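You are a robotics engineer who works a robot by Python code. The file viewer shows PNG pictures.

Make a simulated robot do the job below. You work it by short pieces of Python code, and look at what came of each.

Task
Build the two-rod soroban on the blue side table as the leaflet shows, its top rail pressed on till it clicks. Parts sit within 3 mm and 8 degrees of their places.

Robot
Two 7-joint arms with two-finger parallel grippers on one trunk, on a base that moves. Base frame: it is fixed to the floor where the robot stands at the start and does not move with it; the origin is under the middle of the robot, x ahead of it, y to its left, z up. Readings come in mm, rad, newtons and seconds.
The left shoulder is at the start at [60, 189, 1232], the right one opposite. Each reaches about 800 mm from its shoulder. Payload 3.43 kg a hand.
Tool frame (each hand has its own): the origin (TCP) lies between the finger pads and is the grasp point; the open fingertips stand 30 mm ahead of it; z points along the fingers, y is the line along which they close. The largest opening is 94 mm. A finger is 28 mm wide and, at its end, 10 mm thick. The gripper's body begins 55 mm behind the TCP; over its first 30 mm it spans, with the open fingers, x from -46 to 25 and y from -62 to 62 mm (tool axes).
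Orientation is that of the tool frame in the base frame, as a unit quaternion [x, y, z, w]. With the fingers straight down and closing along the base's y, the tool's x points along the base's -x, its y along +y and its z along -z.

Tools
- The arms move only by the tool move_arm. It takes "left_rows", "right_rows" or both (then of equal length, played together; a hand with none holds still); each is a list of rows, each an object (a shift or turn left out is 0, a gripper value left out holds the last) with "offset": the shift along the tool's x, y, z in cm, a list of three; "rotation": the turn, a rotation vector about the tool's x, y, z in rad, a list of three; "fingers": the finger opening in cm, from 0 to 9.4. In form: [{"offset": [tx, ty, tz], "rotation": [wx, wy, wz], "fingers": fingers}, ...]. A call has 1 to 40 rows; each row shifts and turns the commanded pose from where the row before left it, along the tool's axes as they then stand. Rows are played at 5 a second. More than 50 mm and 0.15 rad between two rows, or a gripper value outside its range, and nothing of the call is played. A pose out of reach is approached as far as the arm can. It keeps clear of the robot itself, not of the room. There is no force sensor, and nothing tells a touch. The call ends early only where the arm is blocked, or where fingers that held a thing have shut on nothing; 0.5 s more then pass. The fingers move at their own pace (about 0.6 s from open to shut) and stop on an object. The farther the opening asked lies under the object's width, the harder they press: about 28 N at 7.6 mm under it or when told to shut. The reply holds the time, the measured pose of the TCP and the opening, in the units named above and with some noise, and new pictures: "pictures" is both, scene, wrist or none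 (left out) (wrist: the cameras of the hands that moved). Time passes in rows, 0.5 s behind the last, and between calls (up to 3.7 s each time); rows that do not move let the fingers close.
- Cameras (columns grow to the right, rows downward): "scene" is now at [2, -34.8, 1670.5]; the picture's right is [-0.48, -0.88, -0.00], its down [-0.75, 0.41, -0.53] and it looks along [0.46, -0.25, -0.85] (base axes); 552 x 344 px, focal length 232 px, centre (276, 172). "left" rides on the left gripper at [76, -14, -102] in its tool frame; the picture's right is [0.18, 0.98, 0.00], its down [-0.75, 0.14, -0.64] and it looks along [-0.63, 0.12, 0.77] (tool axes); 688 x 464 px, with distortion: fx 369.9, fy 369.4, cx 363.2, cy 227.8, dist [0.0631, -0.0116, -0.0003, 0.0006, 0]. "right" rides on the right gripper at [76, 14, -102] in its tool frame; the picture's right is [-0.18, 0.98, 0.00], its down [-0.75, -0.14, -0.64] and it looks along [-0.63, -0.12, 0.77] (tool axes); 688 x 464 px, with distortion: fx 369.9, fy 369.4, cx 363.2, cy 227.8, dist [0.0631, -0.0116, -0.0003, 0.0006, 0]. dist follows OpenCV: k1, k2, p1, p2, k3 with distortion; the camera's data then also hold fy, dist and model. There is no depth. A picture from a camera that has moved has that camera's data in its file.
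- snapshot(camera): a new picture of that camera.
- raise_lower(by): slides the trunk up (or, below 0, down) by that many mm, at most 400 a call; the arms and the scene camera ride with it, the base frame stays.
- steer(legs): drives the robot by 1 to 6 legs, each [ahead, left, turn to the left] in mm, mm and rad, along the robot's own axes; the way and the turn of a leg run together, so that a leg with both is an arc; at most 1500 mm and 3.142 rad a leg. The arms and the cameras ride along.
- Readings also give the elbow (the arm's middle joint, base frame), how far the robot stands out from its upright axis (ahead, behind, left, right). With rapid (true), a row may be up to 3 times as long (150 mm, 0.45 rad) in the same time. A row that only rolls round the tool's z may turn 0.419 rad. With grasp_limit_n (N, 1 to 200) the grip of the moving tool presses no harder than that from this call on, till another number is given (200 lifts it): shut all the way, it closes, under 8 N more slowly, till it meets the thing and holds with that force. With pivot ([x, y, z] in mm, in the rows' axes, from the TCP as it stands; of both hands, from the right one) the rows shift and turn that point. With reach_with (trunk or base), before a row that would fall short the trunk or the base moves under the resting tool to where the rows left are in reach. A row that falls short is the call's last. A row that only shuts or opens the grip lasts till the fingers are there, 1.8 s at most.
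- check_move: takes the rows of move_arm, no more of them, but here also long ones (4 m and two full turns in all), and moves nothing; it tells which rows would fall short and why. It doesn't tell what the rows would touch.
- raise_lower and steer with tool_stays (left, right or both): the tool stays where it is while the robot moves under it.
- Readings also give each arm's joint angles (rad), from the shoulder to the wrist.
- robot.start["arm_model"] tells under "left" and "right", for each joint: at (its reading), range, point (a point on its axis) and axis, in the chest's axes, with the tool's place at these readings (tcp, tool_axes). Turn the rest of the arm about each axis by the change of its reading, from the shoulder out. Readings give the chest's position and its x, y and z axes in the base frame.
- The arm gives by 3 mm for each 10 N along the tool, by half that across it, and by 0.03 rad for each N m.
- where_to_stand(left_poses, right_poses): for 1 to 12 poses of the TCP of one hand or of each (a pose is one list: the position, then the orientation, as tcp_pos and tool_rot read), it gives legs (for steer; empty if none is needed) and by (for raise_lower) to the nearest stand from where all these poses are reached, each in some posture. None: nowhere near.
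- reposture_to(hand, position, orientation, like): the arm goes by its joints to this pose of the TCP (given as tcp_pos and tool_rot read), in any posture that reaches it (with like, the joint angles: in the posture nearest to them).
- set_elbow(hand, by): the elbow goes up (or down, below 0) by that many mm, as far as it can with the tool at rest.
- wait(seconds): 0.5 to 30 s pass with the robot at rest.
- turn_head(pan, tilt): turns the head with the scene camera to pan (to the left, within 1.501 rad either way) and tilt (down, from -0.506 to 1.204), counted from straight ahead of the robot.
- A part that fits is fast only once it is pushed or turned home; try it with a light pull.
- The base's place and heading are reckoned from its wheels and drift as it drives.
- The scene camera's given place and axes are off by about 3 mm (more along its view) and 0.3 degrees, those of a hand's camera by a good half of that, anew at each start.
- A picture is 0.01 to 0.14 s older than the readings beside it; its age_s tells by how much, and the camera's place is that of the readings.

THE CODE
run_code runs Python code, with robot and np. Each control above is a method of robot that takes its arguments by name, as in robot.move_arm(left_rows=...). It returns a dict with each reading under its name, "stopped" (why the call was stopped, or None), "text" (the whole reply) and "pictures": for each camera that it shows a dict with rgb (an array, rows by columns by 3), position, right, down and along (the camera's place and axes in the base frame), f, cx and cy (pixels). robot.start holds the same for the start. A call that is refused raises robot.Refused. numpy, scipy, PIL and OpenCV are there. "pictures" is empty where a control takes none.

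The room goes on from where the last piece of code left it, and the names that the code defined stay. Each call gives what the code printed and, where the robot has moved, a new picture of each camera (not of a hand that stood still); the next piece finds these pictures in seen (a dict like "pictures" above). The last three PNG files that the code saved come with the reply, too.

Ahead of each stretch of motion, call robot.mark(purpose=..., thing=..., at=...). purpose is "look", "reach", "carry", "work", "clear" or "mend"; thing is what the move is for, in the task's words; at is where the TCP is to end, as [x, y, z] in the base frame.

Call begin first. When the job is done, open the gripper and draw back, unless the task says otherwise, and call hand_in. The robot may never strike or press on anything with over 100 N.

Request:
begin()

```text
The code runs in /workdir/runs/start0.
t: 0.0
left_tcp_pos: [349.4, -17.7, 1103.8]
left_tool_rot: [0.0, 1.0, 0.001, 0.0]
left_opening: 93.9
left_joint angles: [-0.616, 0.37, 0.124, 2.0, 0.0, 0.649, 0.616]
left_elbow: [194.9, 93.8, 1503.6]
right_tcp_pos: [295.2, -383.5, 1064.7]
right_tool_rot: [0.001, 1.0, 0.001, -0.001]
right_opening: 94.1
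right_joint angles: [0.689, 0.234, 0.363, 2.093, 0.0, 0.452, -0.689]
right_elbow: [178.7, -283.6, 1500.2]
trunk travel left (down, up): [-804.0, 186.0]
robot x, y, heading: [0.6, 0.5, -0.002]
stands out: [405.0, 230.0, 279.0, 446.0]
chest position: [0.4, -2.1, 1231.8]
chest axes: [[1.0, 0.0, -0.001], [0.0, 1.0, 0.0011], [0.001, -0.0011, 1.0]]
head pan, tilt: [-0.499, 1.016]
at 0 s; pictures: scene, right, left
```

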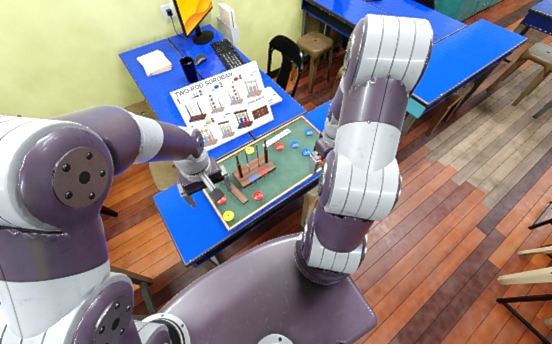

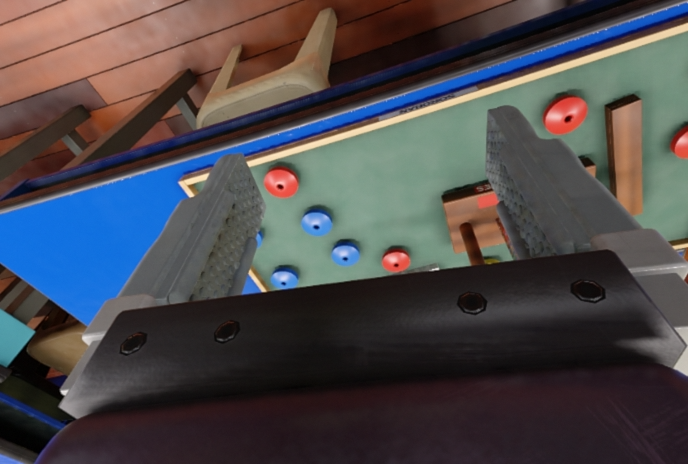

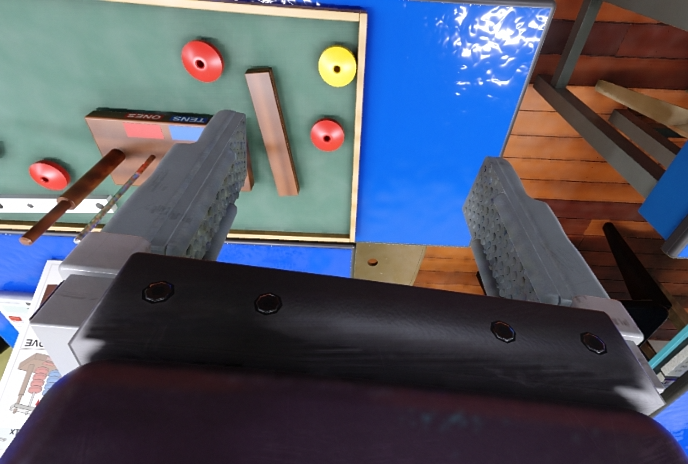

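```python
from PIL import Image
import cv2
print(robot.start.keys())
P=robot.start['pictures']
for k,v in P.items():
    print(k,{a:b for a,b in v.items() if a!='rgb'})
def save(img,name,box=None,s=1):
    im=Image.fromarray(img)
    if box: im=im.crop(box)
    im=im.resize((int(im.width*s),int(im.height*s)),Image.BICUBIC); im.save(name)
save(P['scene']['rgb'],'a.png',(150,50,350,250),6)
print(robot.start['arm_model'])
print([m for m in dir(robot) if not m.startswith('_')])
```

```text
dict_keys(['stopped', 'text', 't', 'left_tcp_pos', 'left_tool_rot', 'left_opening', 'left_joint angles', 'left_elbow', 'right_tcp_pos', 'right_tool_rot', 'right_opening', 'right_joint angles', 'right_elbow', 'trunk travel left (down, up)', 'robot x, y, heading', 'stands out', 'chest position', 'chest axes', 'head pan, tilt', 'pictures', 'arm_model'])
scene {'position': array([   2. ,  -34.8, 1670.5]), 'right': array([-4.789e-01, -8.779e-01, -5.000e-04]), 'down': array([-0.7466,  0.4076, -0.5258]), 'along': array([ 0.4618, -0.2514, -0.8506]), 'f': 232.5, 'cx': 276.0, 'cy': 172.0, 'age_s': 0.093}
right {'position': array([ 220.6, -369.9, 1166.7]), 'right': array([1.847e-01, 9.828e-01, 2.000e-04]), 'down': array([ 0.7548, -0.142 ,  0.6403]), 'along': array([ 0.6293, -0.1181, -0.7681]), 'f': 369.9, 'cx': 363.2, 'cy': 227.8, 'fy': 369.4, 'dist': array([ 0.0631, -0.0116, -0.0003,  0.0006,  0.    ]), 'model': 'radial', 'age_s': 0.081}
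left {'position': array([ 274.9,  -32.6, 1207.2]), 'right': array([-0.1843,  0.9829,  0.0021]), 'down': array([0.7544, 0.1401, 0.6414]), 'along': array([ 0.63  ,  0.1197, -0.7672]), 'f': 369.9, 'cx': 363.2, 'cy': 227.8, 'fy': 369.4, 'dist': array([ 0.0631, -0.0116, -0.0003,  0.0006,  0.    ]), 'model': 'radial', 'age_s': 0.094}
{'left': {'at': [-0.61662, 0.37036, 0.12305, 1.9998, 0.0, 0.64839, 0.61645], 'range': [[-2.25147, 2.25147], [-0.31416, 2.70526], [-0.45379, 1.65806], [0.03491, 2.56563], [-2.86234, 2.86234], [-2.00713, 0.95993], [-3.00197, 3.00197]], 'point': [[58.8, 190.1, -99.8], [58.7, 190.2, 0.2], [105.5, 157.2, 148.3], [191.6, 96.2, 271.9], [256.9, 49.9, 224.0], [347.6, -14.5, 77.5], [347.7, -14.5, 7.5]], 'axis': [[-0.001, 0.0011, 1.0], [0.5782, 0.8159, -0.0003], [0.5782, 0.8159, -0.0003], [0.5782, 0.8159, -0.0003], [-0.4935, 0.3501, 0.7962], [0.5782, 0.8159, -0.0003], [-0.001, 0.0011, 1.0]], 'slides': [False, False, False, False, False, False, False], 'tcp': [347.8, -14.7, -127.5], 'tool_axes': [[-1.0, 0.0001, -0.001], [0.0001, 1.0, -0.0011], [0.001, -0.0011, -1.0]]}, 'right': {'at': [0.68993, 0.23422, 0.36303, 2.09282, -0.00017, 0.45169, -0.68975], 'range': [[-2.25147, 2.25147], [-0.31416, 2.70526], [-0.45379, 1.65806], [0.03491, 2.56563], [-2.86234, 2.86234], [-2.00713, 0.95993], [-3.00197, 3.00197]], 'point': [[58.8, -187.5, -99.3], [58.7, -187.4, 0.7], [87.0, -210.7, 155.2], [177.9, -285.6, 267.1], [231.1, -329.6, 204.5], [293.2, -380.9, 39.1], [293.3, -381.0, -30.9]], 'axis': [[0.001, -0.0011, -1.0], [0.6365, 0.7713, -0.0002], [0.6365, 0.7713, -0.0002], [0.6365, 0.7713, -0.0002], [0.3375, -0.2787, -0.8991], [0.6363, 0.7714, -0.0003], [0.0009, -0.0011, -1.0]], 'slides': [False, False, False, False, False, False, False], 'tcp': [293.4, -381.1, -165.9], 'tool_axes':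 [[-1.0, 0.0, -0.0009], [0.0, 1.0, -0.0011], [0.0009, -0.0011, -1.0]]}}
['Refused', 'start']
at 0 s; pictures: a.png
```

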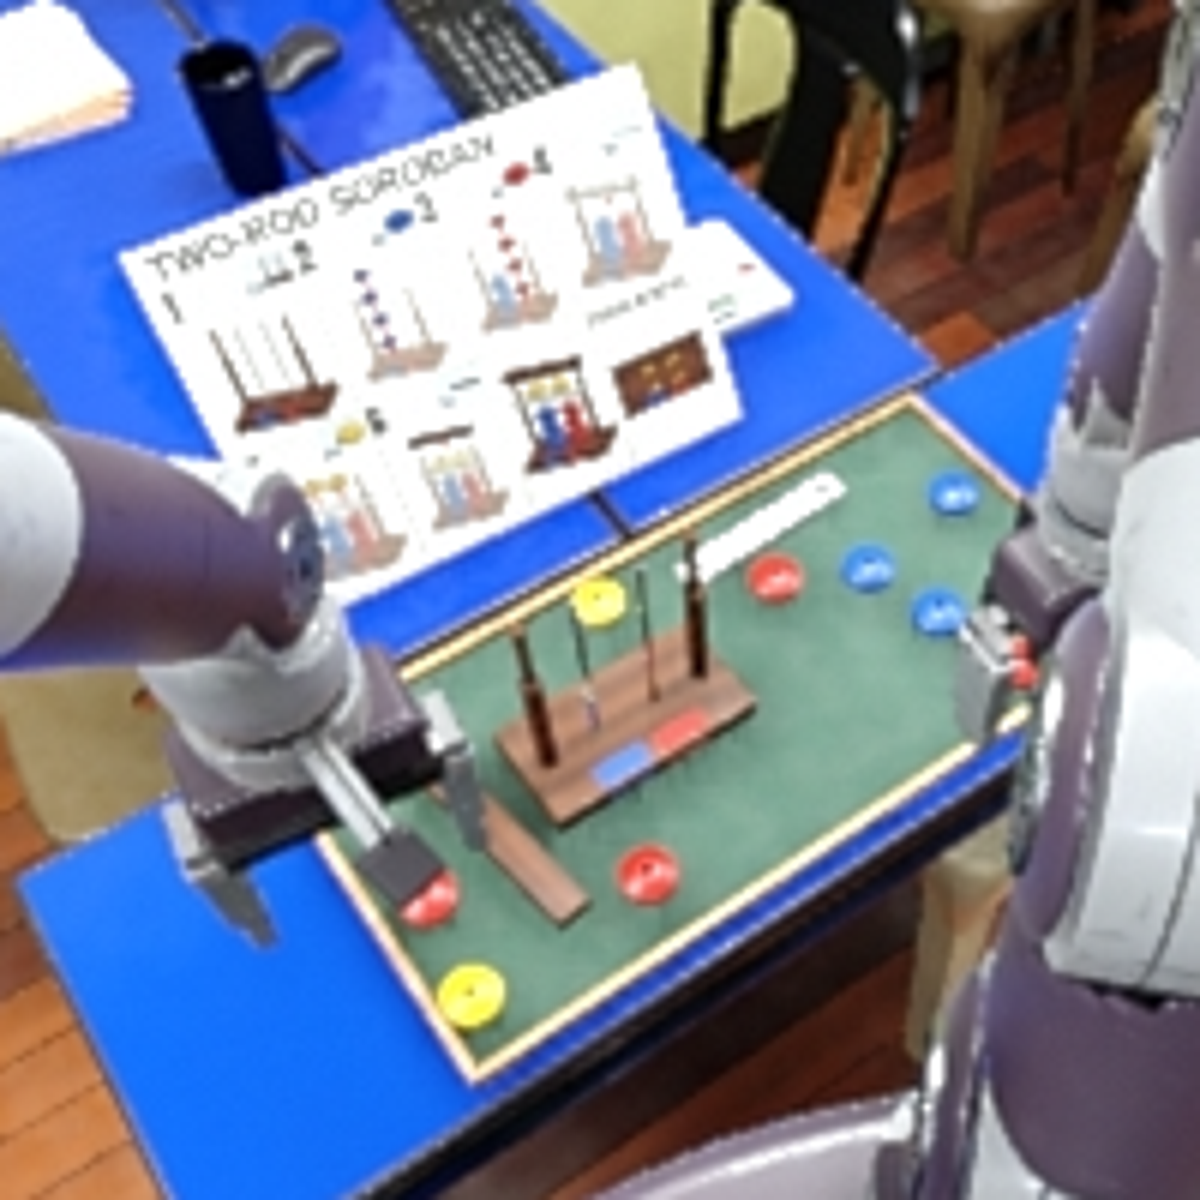

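```python
save(P['left']['rgb'],'a.png',(0,0,400,270),3.5)
save(P['right']['rgb'],'b.png',(170,30,688,300),2.8)
imgs=[]
for i in range(8):
    r=robot.snapshot(camera='scene'); imgs.append(r['pictures']['scene']['rgb'].astype(float))
print(r['text'])
m=np.mean(imgs,0).astype(np.uint8)
save(m,'c.png',(165,55,290,155),10)
```

```text
taken
at 0 s; pictures: a.png, b.png, c.png
```

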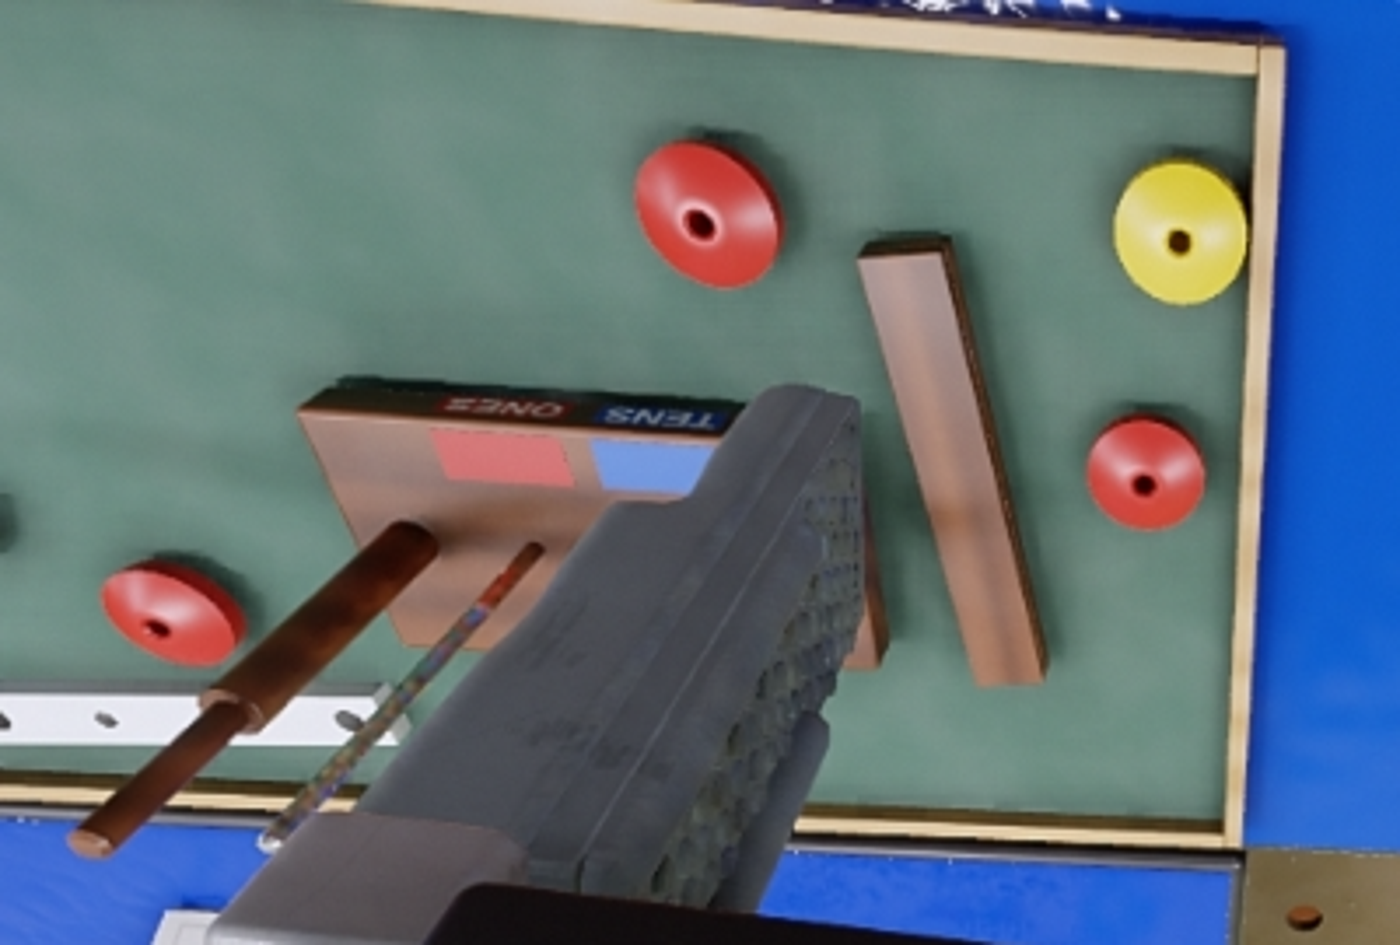

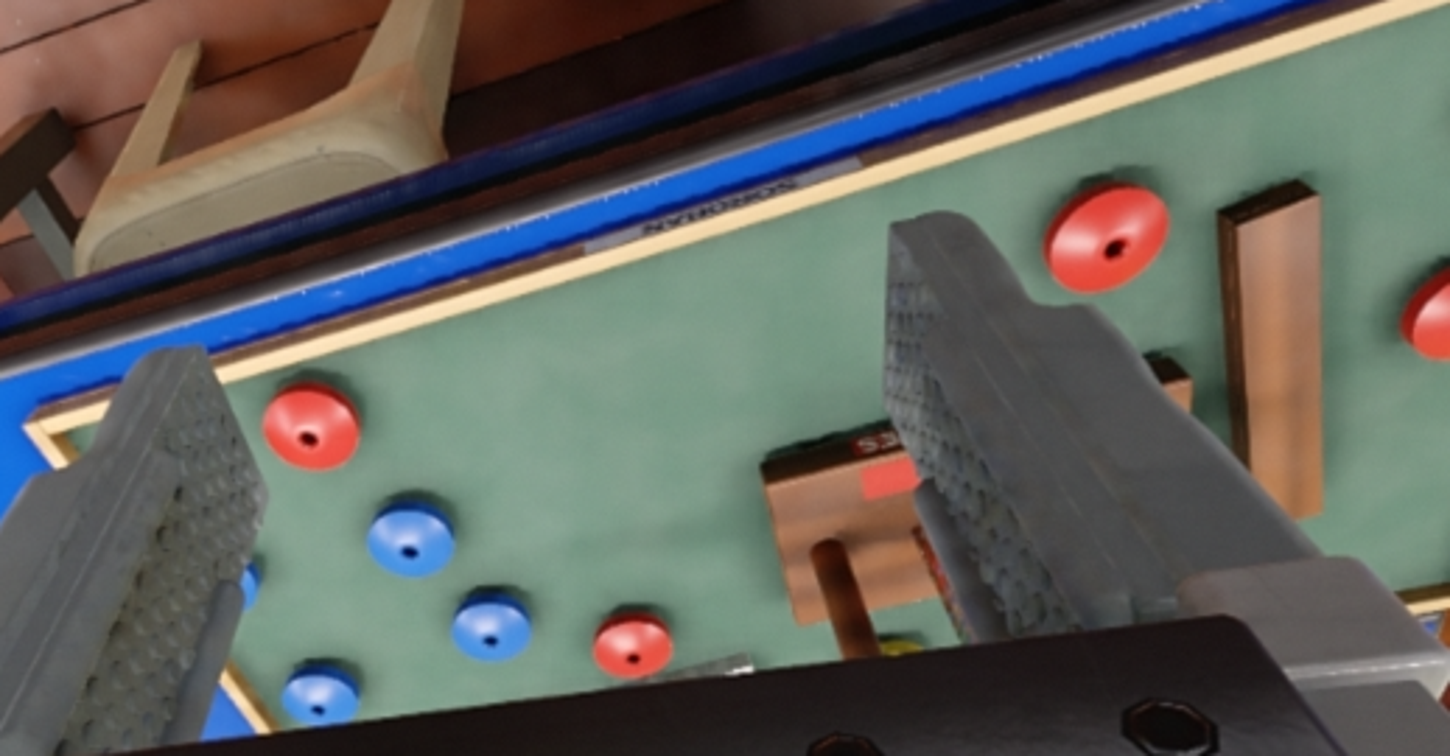

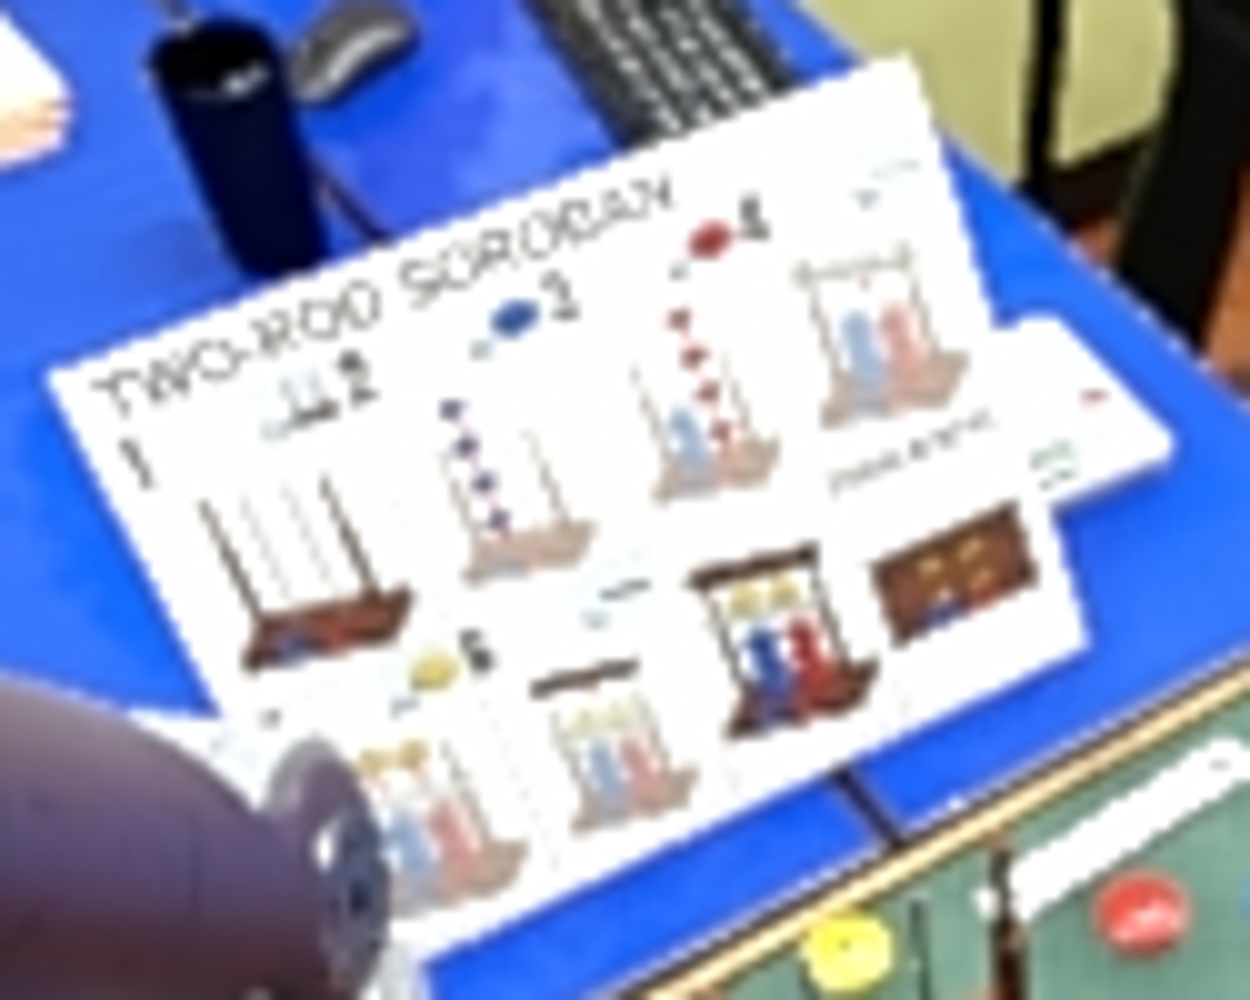

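```python
from scipy.spatial.transform import Rotation as Rot
from scipy.optimize import least_squares
np.set_printoptions(precision=2,suppress=True,linewidth=150)
def KD(c):
    K=np.array([[c['f'],0,c['cx']],[0,c.get('fy',c['f']),c['cy']],[0,0,1.]])
    return K,np.array(c.get('dist',np.zeros(5)),float)
def RC(c):
    R=np.array([c['right'],c['down'],c['along']],float)
    u,s,vt=np.linalg.svd(R); return u@vt
def ray(c,uv):
    K,D=KD(c)
    p=cv2.undistortPoints(np.array(uv,float).reshape(-1,1,2),K,D).reshape(-1,2)
    d=np.c_[p,np.ones(len(p))]@RC(c)
    d/=np.linalg.norm(d,axis=1)[:,None]
    return d[0] if np.ndim(uv)==1 else d
def proj(c,X):
    K,D=KD(c)
    Y=(np.array(X,float).reshape(-1,3)-c['position'])@RC(c).T
    uv=cv2.projectPoints(Y,np.zeros(3),np.zeros(3),K,D)[0].reshape(-1,2)
    return uv[0] if np.ndim(X)==1 else uv
def onz(c,uv,z):
    d=ray(c,uv); o=np.array(c['position'])
    return o+d*((z-o[2])/d[...,2])[...,None]
def tri(obs):
    A=np.zeros((3,3));b=np.zeros(3)
    for c,uv in obs:
        d=ray(c,uv);M=np.eye(3)-np.outer(d,d);A+=M;b+=M@c['position']
    X=np.linalg.solve(A,b)
    f=lambda X:np.concatenate([proj(c,X)-uv for c,uv in obs])
    s=least_squares(f,X)
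    return s.x,s.fun
S0=dict(P['scene']);S0['rgb']=m;L0=P['left'];R0=P['right']
l=lambda x,y:(x/3.5-.5,y/3.5-.5)
r_=lambda x,y:(170+x/2.8-.5,30+y/2.8-.5)
s=lambda x,y:(150+x/6-.5,50+y/6-.5)
print('red A hole',tri([(L0,l(700,225)),(R0,r_(1115,248))]),tri([(L0,l(700,225)),(R0,r_(1115,248)),(S0,s(648,870))]))
print('red far hole',tri([(L0,l(156,628)),(R0,r_(633,658))]))
print('base corner front right top',tri([(L0,l(298,410)),(R0,r_(765,485))]))
print('rail corner',tri([(L0,l(858,258)),(R0,r_(1236,228))]))
print('rail corner',tri([(L0,l(942,251)),(R0,r_(1320,195))]))
print('rail corner',tri([(L0,l(1042,684)),(R0,r_(1322,514))]))
print('post top',tri([(L0,l(90,843)),(S0,s(690,537))]))
print('rod top',tri([(L0,l(270,843)),(S0,s(640,570))]))
```

```text
red A hole (array([ 431.27, -183.38,  775.38]), array([ 0.47, -1.14, -0.01,  1.21])) (array([ 431.27, -183.18,  775.02]), array([ 0.77, -1.2 ,  0.05,  1.05,  1.05, -1.55]))
red far hole (array([ 623.41, -395.99,  774.42]), array([ 0.22, -0.68, -0.05,  0.81]))
base corner front right top (array([ 520.67, -320.71,  774.48]), array([ 0.27, -0.75, -0.04,  0.88]))
rail corner (array([ 434.38, -137.57,  769.6 ]), array([ 0.22, -0.53, -0.  ,  0.54]))
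rail corner (array([ 426.75, -111.12,  770.16]), array([ 0.22, -0.52,  0.  ,  0.52]))
rail corner (array([588.57, -68.08, 771.28]), array([ 0.27, -0.75, -0.03,  0.73]))
post top (array([ 546.48, -278.4 ,  958.39]), array([-0.02, -0.08, -0.28, -0.26]))
rod top (array([ 538.59, -236.88,  958.63]), array([-0.04, -0.15, -0.53, -0.45]))
at 0 s; pictures: none, as the robot has not moved
```

```python
def ortho(c,z,xr=(330,760),yr=(-680,60),s=2,grid=50):
    xs=xr[1]-(np.arange(int((xr[1]-xr[0])*s))+.5)/s; ys=yr[1]-(np.arange(int((yr[1]-yr[0])*s))+.5)/s
    X,Y=np.meshgrid(xs,ys,indexing='ij')
    W=np.stack([X,Y,np.full_like(X,z)],-1).reshape(-1,3)
    uv=fproj(c,W).reshape(*X.shape,2).astype(np.float32)
    im=cv2.remap(c['rgb'],uv[...,0],uv[...,1],cv2.INTER_CUBIC)
    if grid:
        for x in range(int(np.ceil(xr[0]/grid)*grid),int(xr[1]),grid):
            v=int((xr[1]-x)*s);im[v,::3]=255;cv2.putText(im,str(x),(2,v-2),0,.4,(255,255,0),1)
        for y in range(int(np.ceil(yr[0]/grid)*grid)+grid*(yr[0]%grid==0),int(yr[1]),grid):
            u=int((yr[1]-y)*s);im[::3,u]=255;cv2.putText(im,str(y),(u+2,12),0,.4,(255,255,0),1)
    return im
def fproj(c,W):
    K,D=KD(c);Y=(np.asarray(W,float)-c['position'])@RC(c).T
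    zz=np.maximum(Y[...,2],1e-3);x=np.clip(Y[...,0]/zz,-2,2);y=np.clip(Y[...,1]/zz,-2,2);r2=x*x+y*y
    k=1+D[0]*r2+D[1]*r2*r2
    xd=x*k+2*D[2]*x*y+D[3]*(r2+2*x*x);yd=y*k+D[2]*(r2+2*y*y)+2*D[3]*x*y
    return np.stack([K[0,0]*xd+K[0,2],K[1,1]*yd+K[1,2]],-1)
save(ortho(S0,765),'a.png');save(ortho(L0,765),'b.png');save(ortho(R0,765),'c.png')
```

```text
at 0 s; pictures: a.png, b.png, c.png
```

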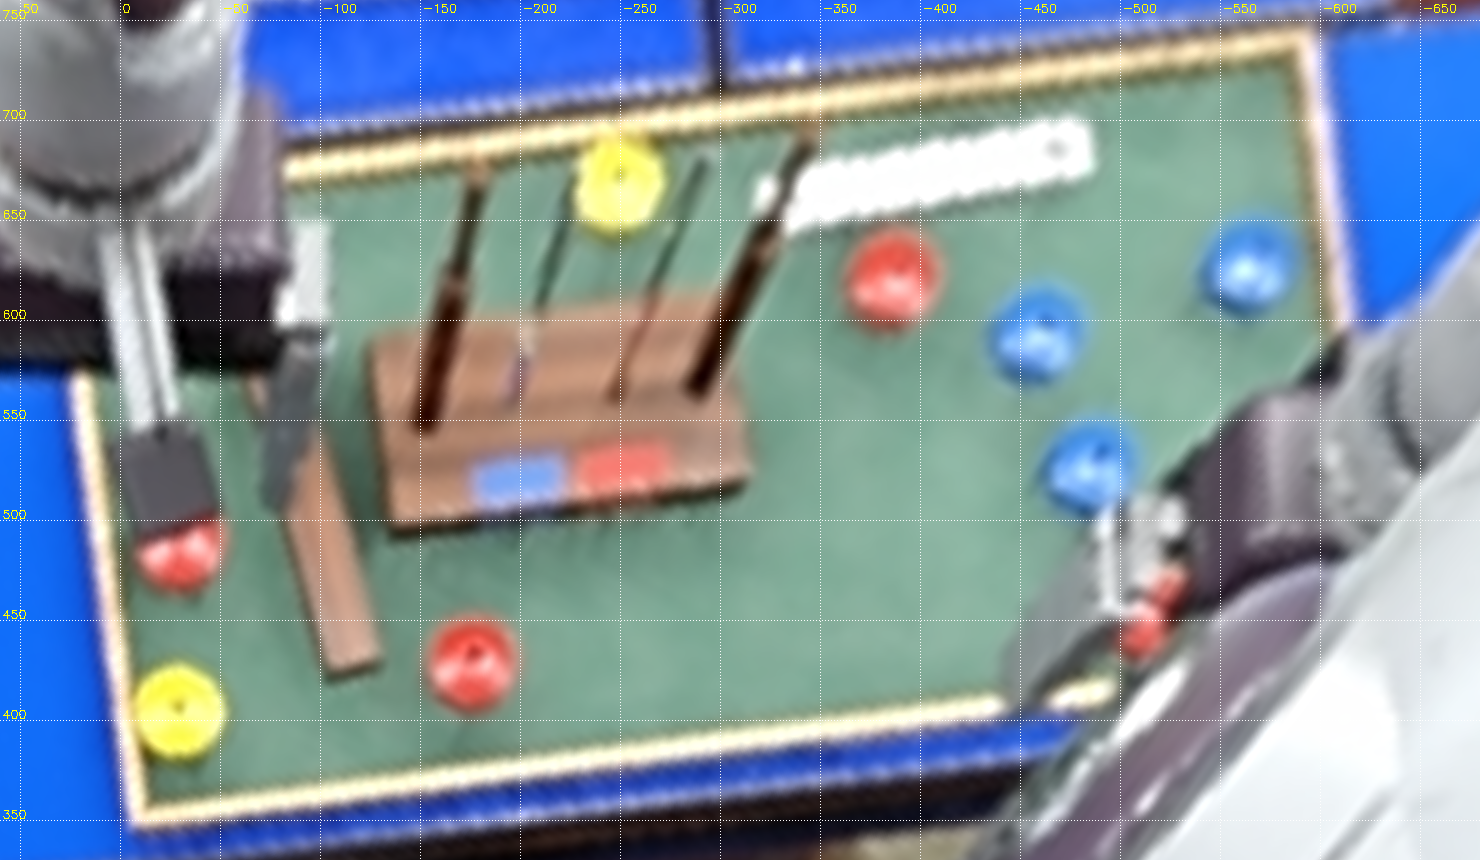

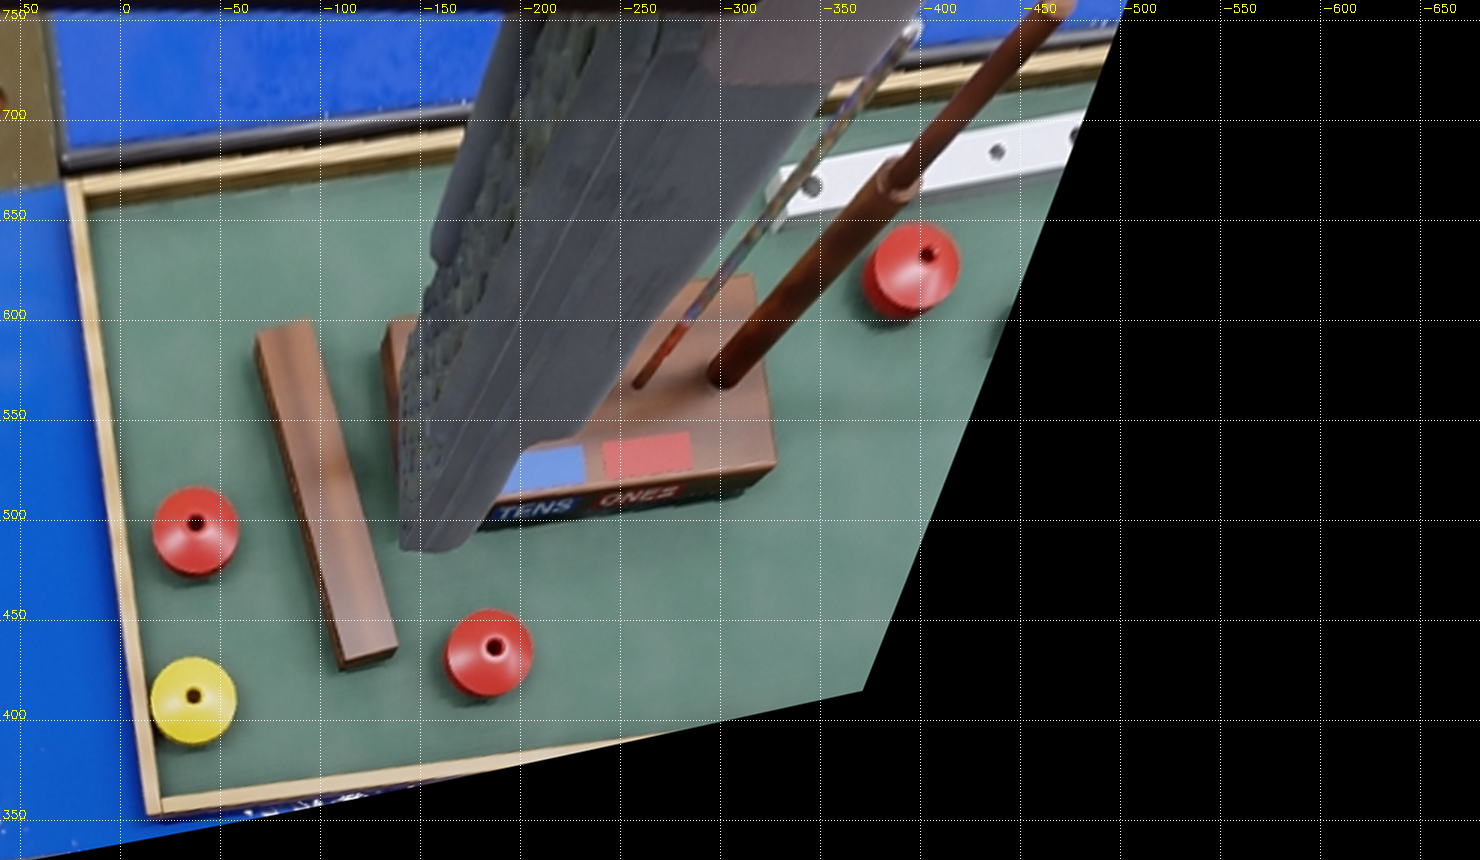

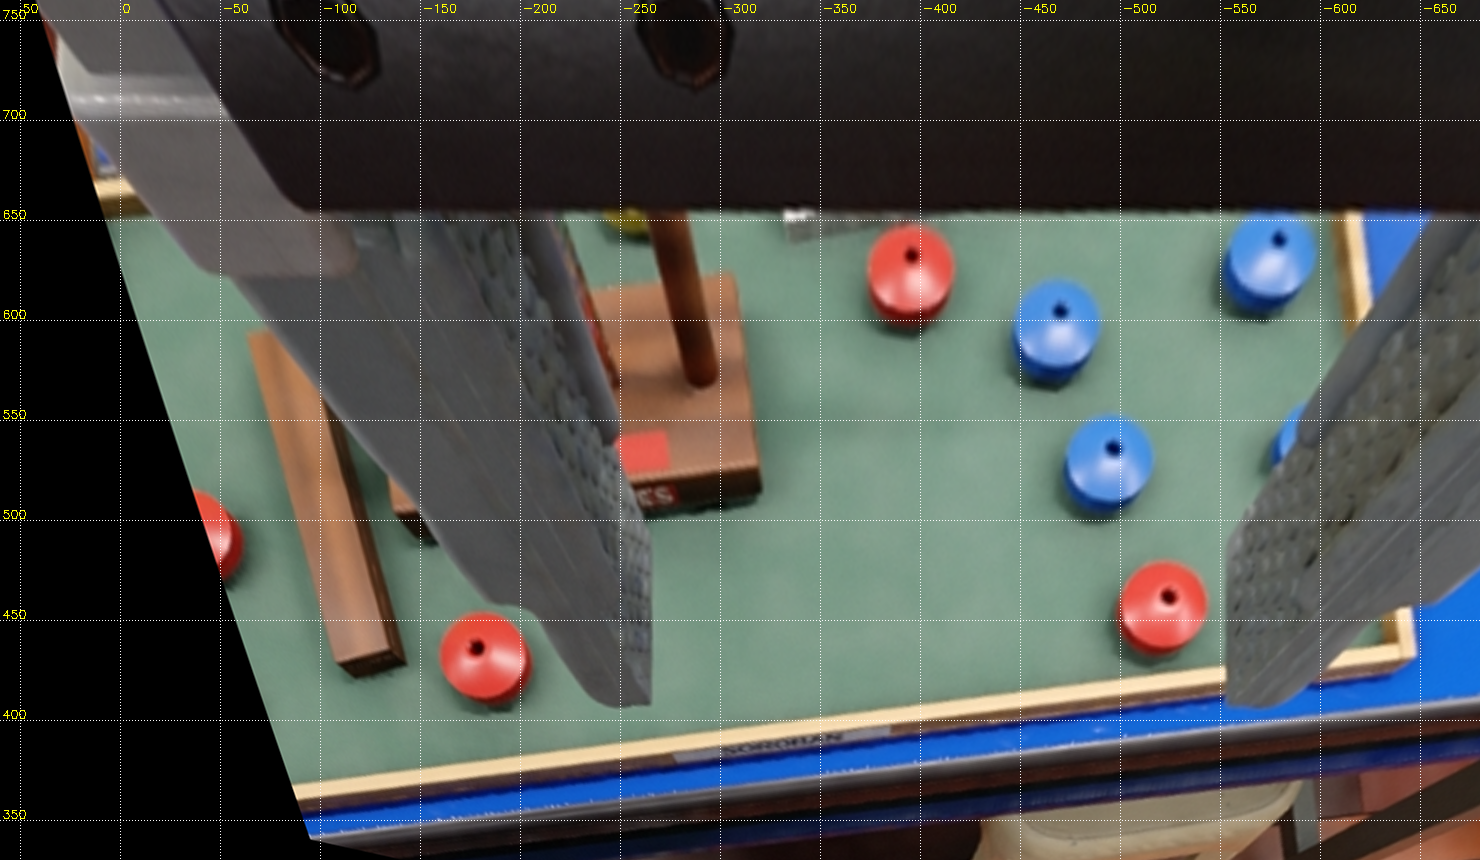

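```python
def Rdown(psi,pitch=0):
    return Rot.from_euler('z',psi,degrees=True)*Rot.from_euler('y',-pitch,degrees=True)*Rot.from_quat([0,1,0,0])
def pose(p,psi): return list(map(float,p))+list(map(float,Rdown(psi).as_quat()))
rp=[pose(p,97) for p in [(630,-574,783),(537,-597,783),(455,-520,783),(677,-410,783),(550,-200,1040),(550,-200,930),(623,-396,783)]]
lp=[pose(p,-83) for p in [(409,-36,783),(431,-183,783),(555,-250,1040),(555,-250,930),(670,-257,783)]]
print(robot.where_to_stand(left_poses=lp,right_poses=rp)['text'])
print('stool legs',onz(R0,(327,10),0),onz(R0,(237,46),0),'seat',onz(R0,(325,85),450),onz(R0,(200,115),450))
print('table leg',onz(R0,(188,70),0),onz(R0,(80,106),0))
print('scene table leg',onz(S0,(218,264),0),onz(S0,(186,264),745),onz(S0,(153,197),745))
for uv in [(160,310),(200,275),(250,248),(296,235),(350,280),(377,322)]: print('chest',onz(S0,uv,1130))
print('leaflet',onz(S0,(274,119),750),onz(L0,(48,261),750),tri([(S0,(273.5,118.7)),(L0,(48,261))]))
save(S0['rgb'],'a.png',None,2.5)
save(L0['rgb'][::-1,::-1],'b.png',(568,0,688,230),5)
```

```text
legs: [[225.0, -225.0, 0.0], [0.0, 0.0, 0.524]]
by: -100.0
stool legs [ 400.56 -503.72    0.  ] [ 441.03 -779.9     0.  ] seat [ 447.98 -486.16  450.  ] [ 461.15 -744.66  450.  ]
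table leg [ 477.96 -949.26    0.  ] [  523.57 -1330.12     0.  ]
scene table leg [453.08 168.57   0.  ] [309.56 183.52 745.  ] [649.9  227.31 745.  ]
chest [ 121.77  164.44 1130.  ]
chest [ 145.48   73.02 1130.  ]
chest [ 145.42  -45.38 1130.  ]
chest [ 120.81 -152.62 1130.  ]
chest [ -16.48 -203.36 1130.  ]
chest [-101.51 -202.76 1130.  ]
leaflet [ 803.29 -459.02  750.  ] [ 817.95 -466.17  750.  ] (array([ 794.01, -447.41,  769.72]), array([-0.62, -0.49, -0.08, -0.22]))
at 0 s; pictures: scene, a.png, b.png
```

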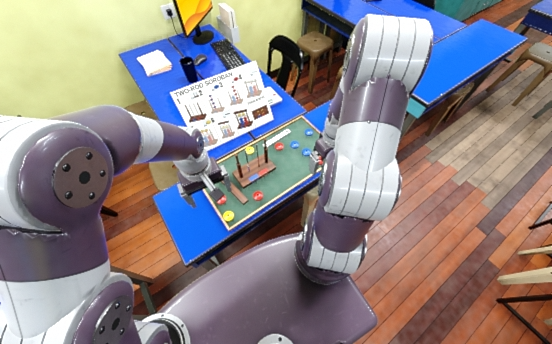

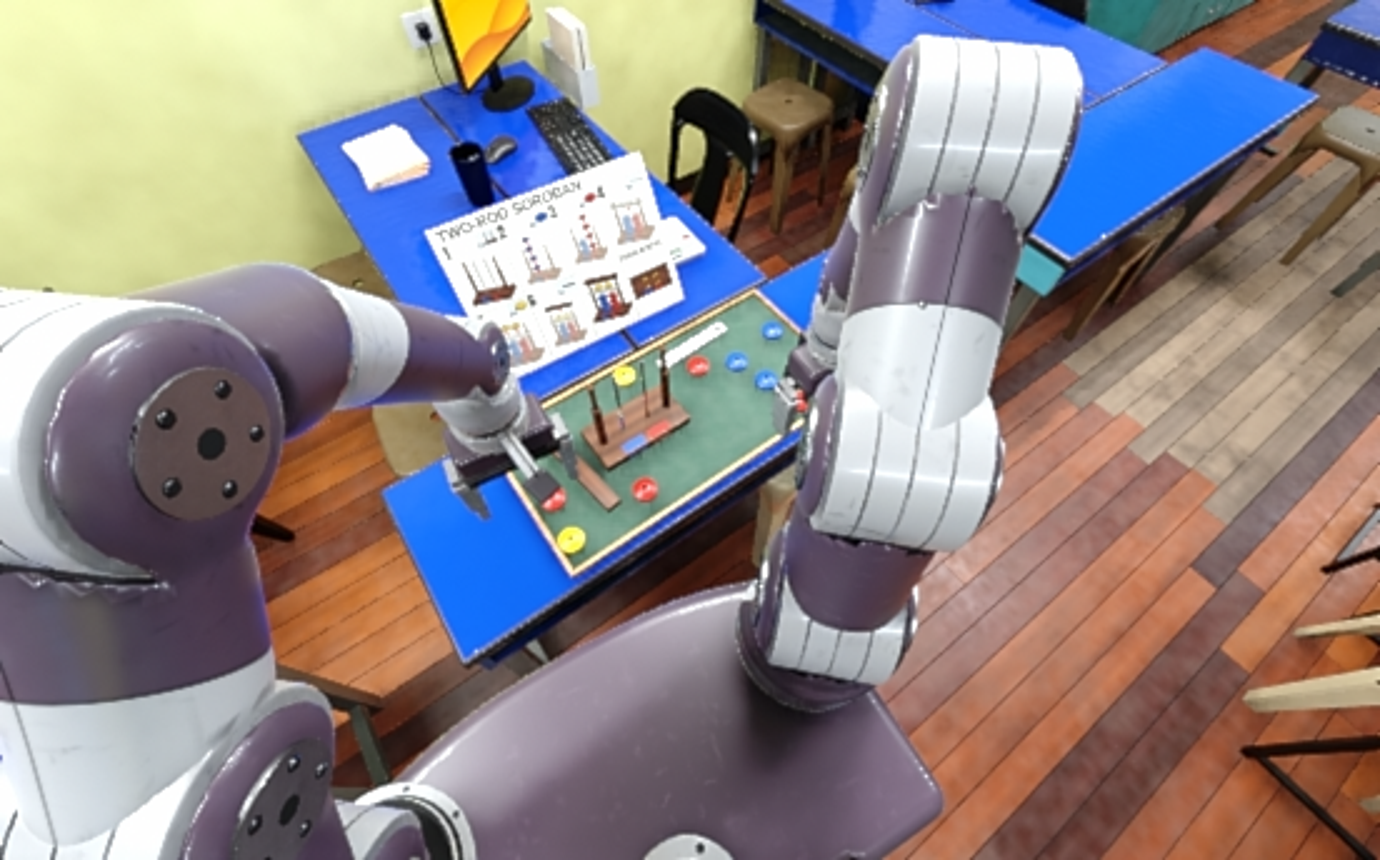

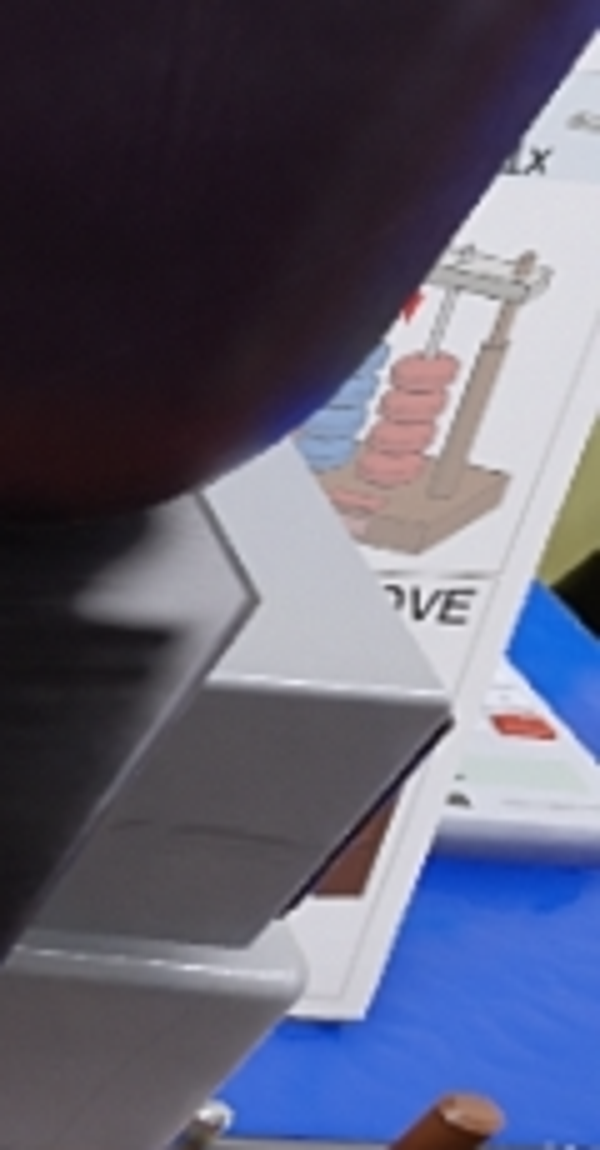

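```python
AM=robot.start['arm_model']
def fk(h,q):
    m=AM[h];R=np.eye(3);t=np.zeros(3);pts=[]
    for i in range(7):
        a=np.array(m['axis'][i]);a=a/np.linalg.norm(a);p=np.array(m['point'][i]);pts.append(R@p+t)
        Ri=Rot.from_rotvec(a*(q[i]-m['at'][i])).as_matrix()
        t=t+R@(p-Ri@p);R=R@Ri
    return R@np.array(m['tcp'])+t,R@np.array(m['tool_axes']).T,pts
# max radial reach, tool down, as function of tcp z relative to chest
import itertools
for dz in range(-550,-50,50):
    best=0;mn=1e9
    rg=AM['right']['range']
    q2,q3,q4=np.meshgrid(np.linspace(*rg[1],120),np.linspace(*rg[2],60),np.linspace(*rg[3],120),indexing='ij')
    q6=np.pi-q2-q3-q4
    at=AM['right']['at'];pt=np.array(AM['right']['point']);u=np.array([.7713,-.6365,0])
    seg=[(pt[b]-pt[a])@u*1j+(pt[b]-pt[a])[2] for a,b in[(1,2),(2,3),(3,5)]]
    w=seg[0]*np.exp(1j*(q2-at[1]))+seg[1]*np.exp(1j*(q2+q3-at[1]-at[2]))+seg[2]*np.exp(1j*(q2+q3+q4-sum(at[1:4])))
    ok=(q6<rg[5][1]-.03)&(q6>rg[5][0])&(abs(w.real-205-dz)<4)
    print(dz,w.imag[ok].min().round(),w.imag[ok].max().round())
```

```text
-550 -320.0 486.0
-500 -342.0 518.0
-450 -357.0 540.0
-400 -365.0 553.0
-350 -366.0 558.0
-300 -357.0 556.0
-250 -120.0 546.0
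-200 -86.0 527.0
-150 145.0 497.0
-100 163.0 455.0
at 0 s; pictures: none, as the robot has not moved
```

```python
LOG=[]   # (label, reading)
PIC=[]   # dicts: hand, cam, tcp pose
def rd(r,label=''):
    global last
    last=r;LOG.append((label,r))
    print(label,'stopped:',r['stopped'],'t',r['t'])
    for h in('left','right'):
        R=Rot.from_quat(r[h+'_tool_rot'])
        e=(R*Rot.from_quat([0,1,0,0]).inv()).as_euler('ZYX',degrees=True)
        print(' ',h,r[h+'_tcp_pos'],'ypr',e,'open',r[h+'_opening'])
    print('  base',r['robot x, y, heading'],'chest',r['chest position'])
robot.mark(purpose='reach',thing='soroban parts on the blue side table',at=[418,-612,1065])
r=robot.steer(legs=[[72,-264,0.10]]);rd(r,'steer');print(r['text'])
```

```text
steer stopped: None t 2.4
  left [431.2, -239.0, 1104.0] ypr [5.5  0.1  0.23] open 93.9
  right [412.0, -609.4, 1063.2] ypr [5.62 0.22 0.24] open 94.1
  base [79.9, -253.8, 0.095] chest [81.4, -257.3, 1232.1]
t: 2.4
left_tcp_pos: [431.2, -239.0, 1104.0]
left_tool_rot: [-0.048, 0.999, 0.002, -0.001]
left_opening: 93.9
left_joint angles: [-0.618, 0.372, 0.122, 1.997, -0.002, 0.653, 0.618]
left_elbow: [262.4, -142.3, 1505.5]
right_tcp_pos: [412.0, -609.4, 1063.2]
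right_tool_rot: [-0.049, 0.999, 0.002, -0.002]
right_opening: 94.1
right_joint angles: [0.691, 0.236, 0.361, 2.091, 0.0, 0.456, -0.693]
right_elbow: [284.2, -525.8, 1499.0]
trunk travel left (down, up): [-804.0, 186.0]
robot x, y, heading: [79.9, -253.8, 0.095]
stands out: [406.0, 251.0, 278.0, 447.0]
chest position: [81.4, -257.3, 1232.1]
chest axes: [[0.9954, 0.0961, -0.0014], [-0.0961, 0.9954, 0.0023], [0.0016, -0.0021, 1.0]]
head pan, tilt: [-0.499, 1.016]
at 2 s; pictures: scene, right, left
```

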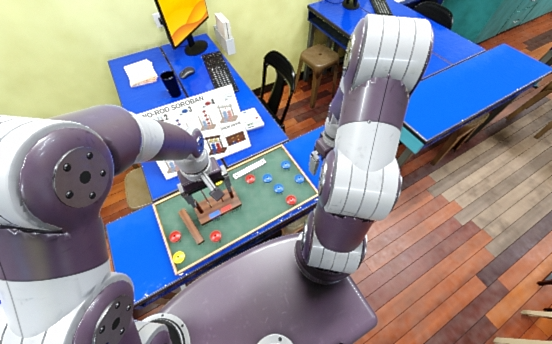

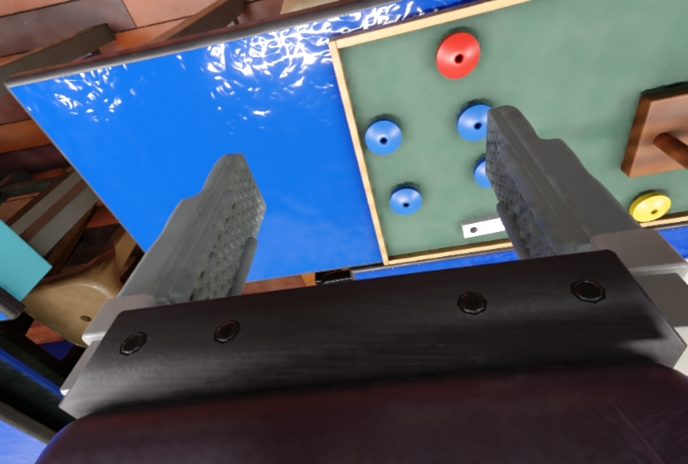

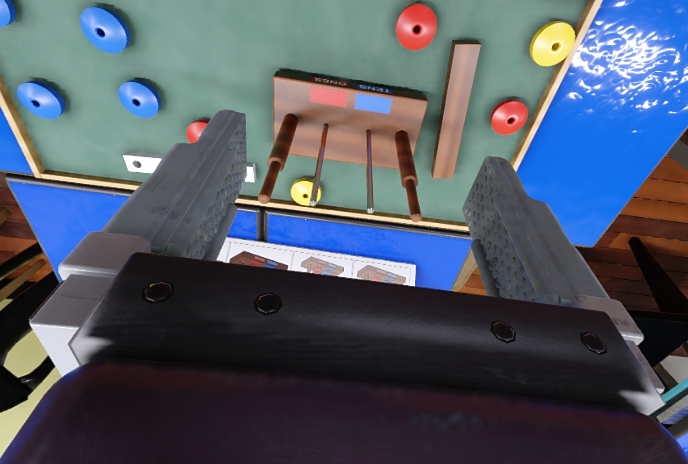

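```python
def snap(cam,n=4):
    rs=[robot.snapshot(camera=cam) for i in range(n)]
    cs=[r['pictures'][cam] for r in rs]
    c=dict(cs[0]);c['rgb']=np.mean([x['rgb'].astype(float) for x in cs],0).round().astype(np.uint8)
    for k in('position','right','down','along'): c[k]=np.mean([x[k] for x in cs],0)
    c['sd']=np.std([x['position'] for x in cs],0);c['name']=cam
    return c
L1=snap('left');R1=snap('right');S1=snap('scene')
print(L1['sd'],L1['position'],seen['left']['position'],R1['sd'])
print(robot.snapshot(camera='left').keys())
robot.mark(purpose='reach',thing='soroban parts on the blue side table',at=[412,-609,993])
r=robot.raise_lower(by=-70);rd(r,'lower')
L2=snap('left');R2=snap('right');S2=snap('scene')
save(L1['rgb'],'a.png',(230,50,490,240),5);save(L2['rgb'],'b.png',(210,50,510,290),4.5)
```

```text
[0. 0. 0.] [ 357.4 -261.  1206.9] [ 357.4 -261.  1206.9] [0. 0. 0.]
dict_keys(['stopped', 'text', 'taken', 'pictures'])
lower stopped: None t 3.8
  left [430.3, -238.1, 1032.9] ypr [ 5.5  -0.01  0.11] open 93.9
  right [410.9, -607.3, 994.4] ypr [5.62 0.11 0.12] open 94.1
  base [79.9, -253.7, 0.095] chest [81.0, -254.6, 1162.6]
at 4 s; pictures: scene, right, left, a.png, b.png
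```

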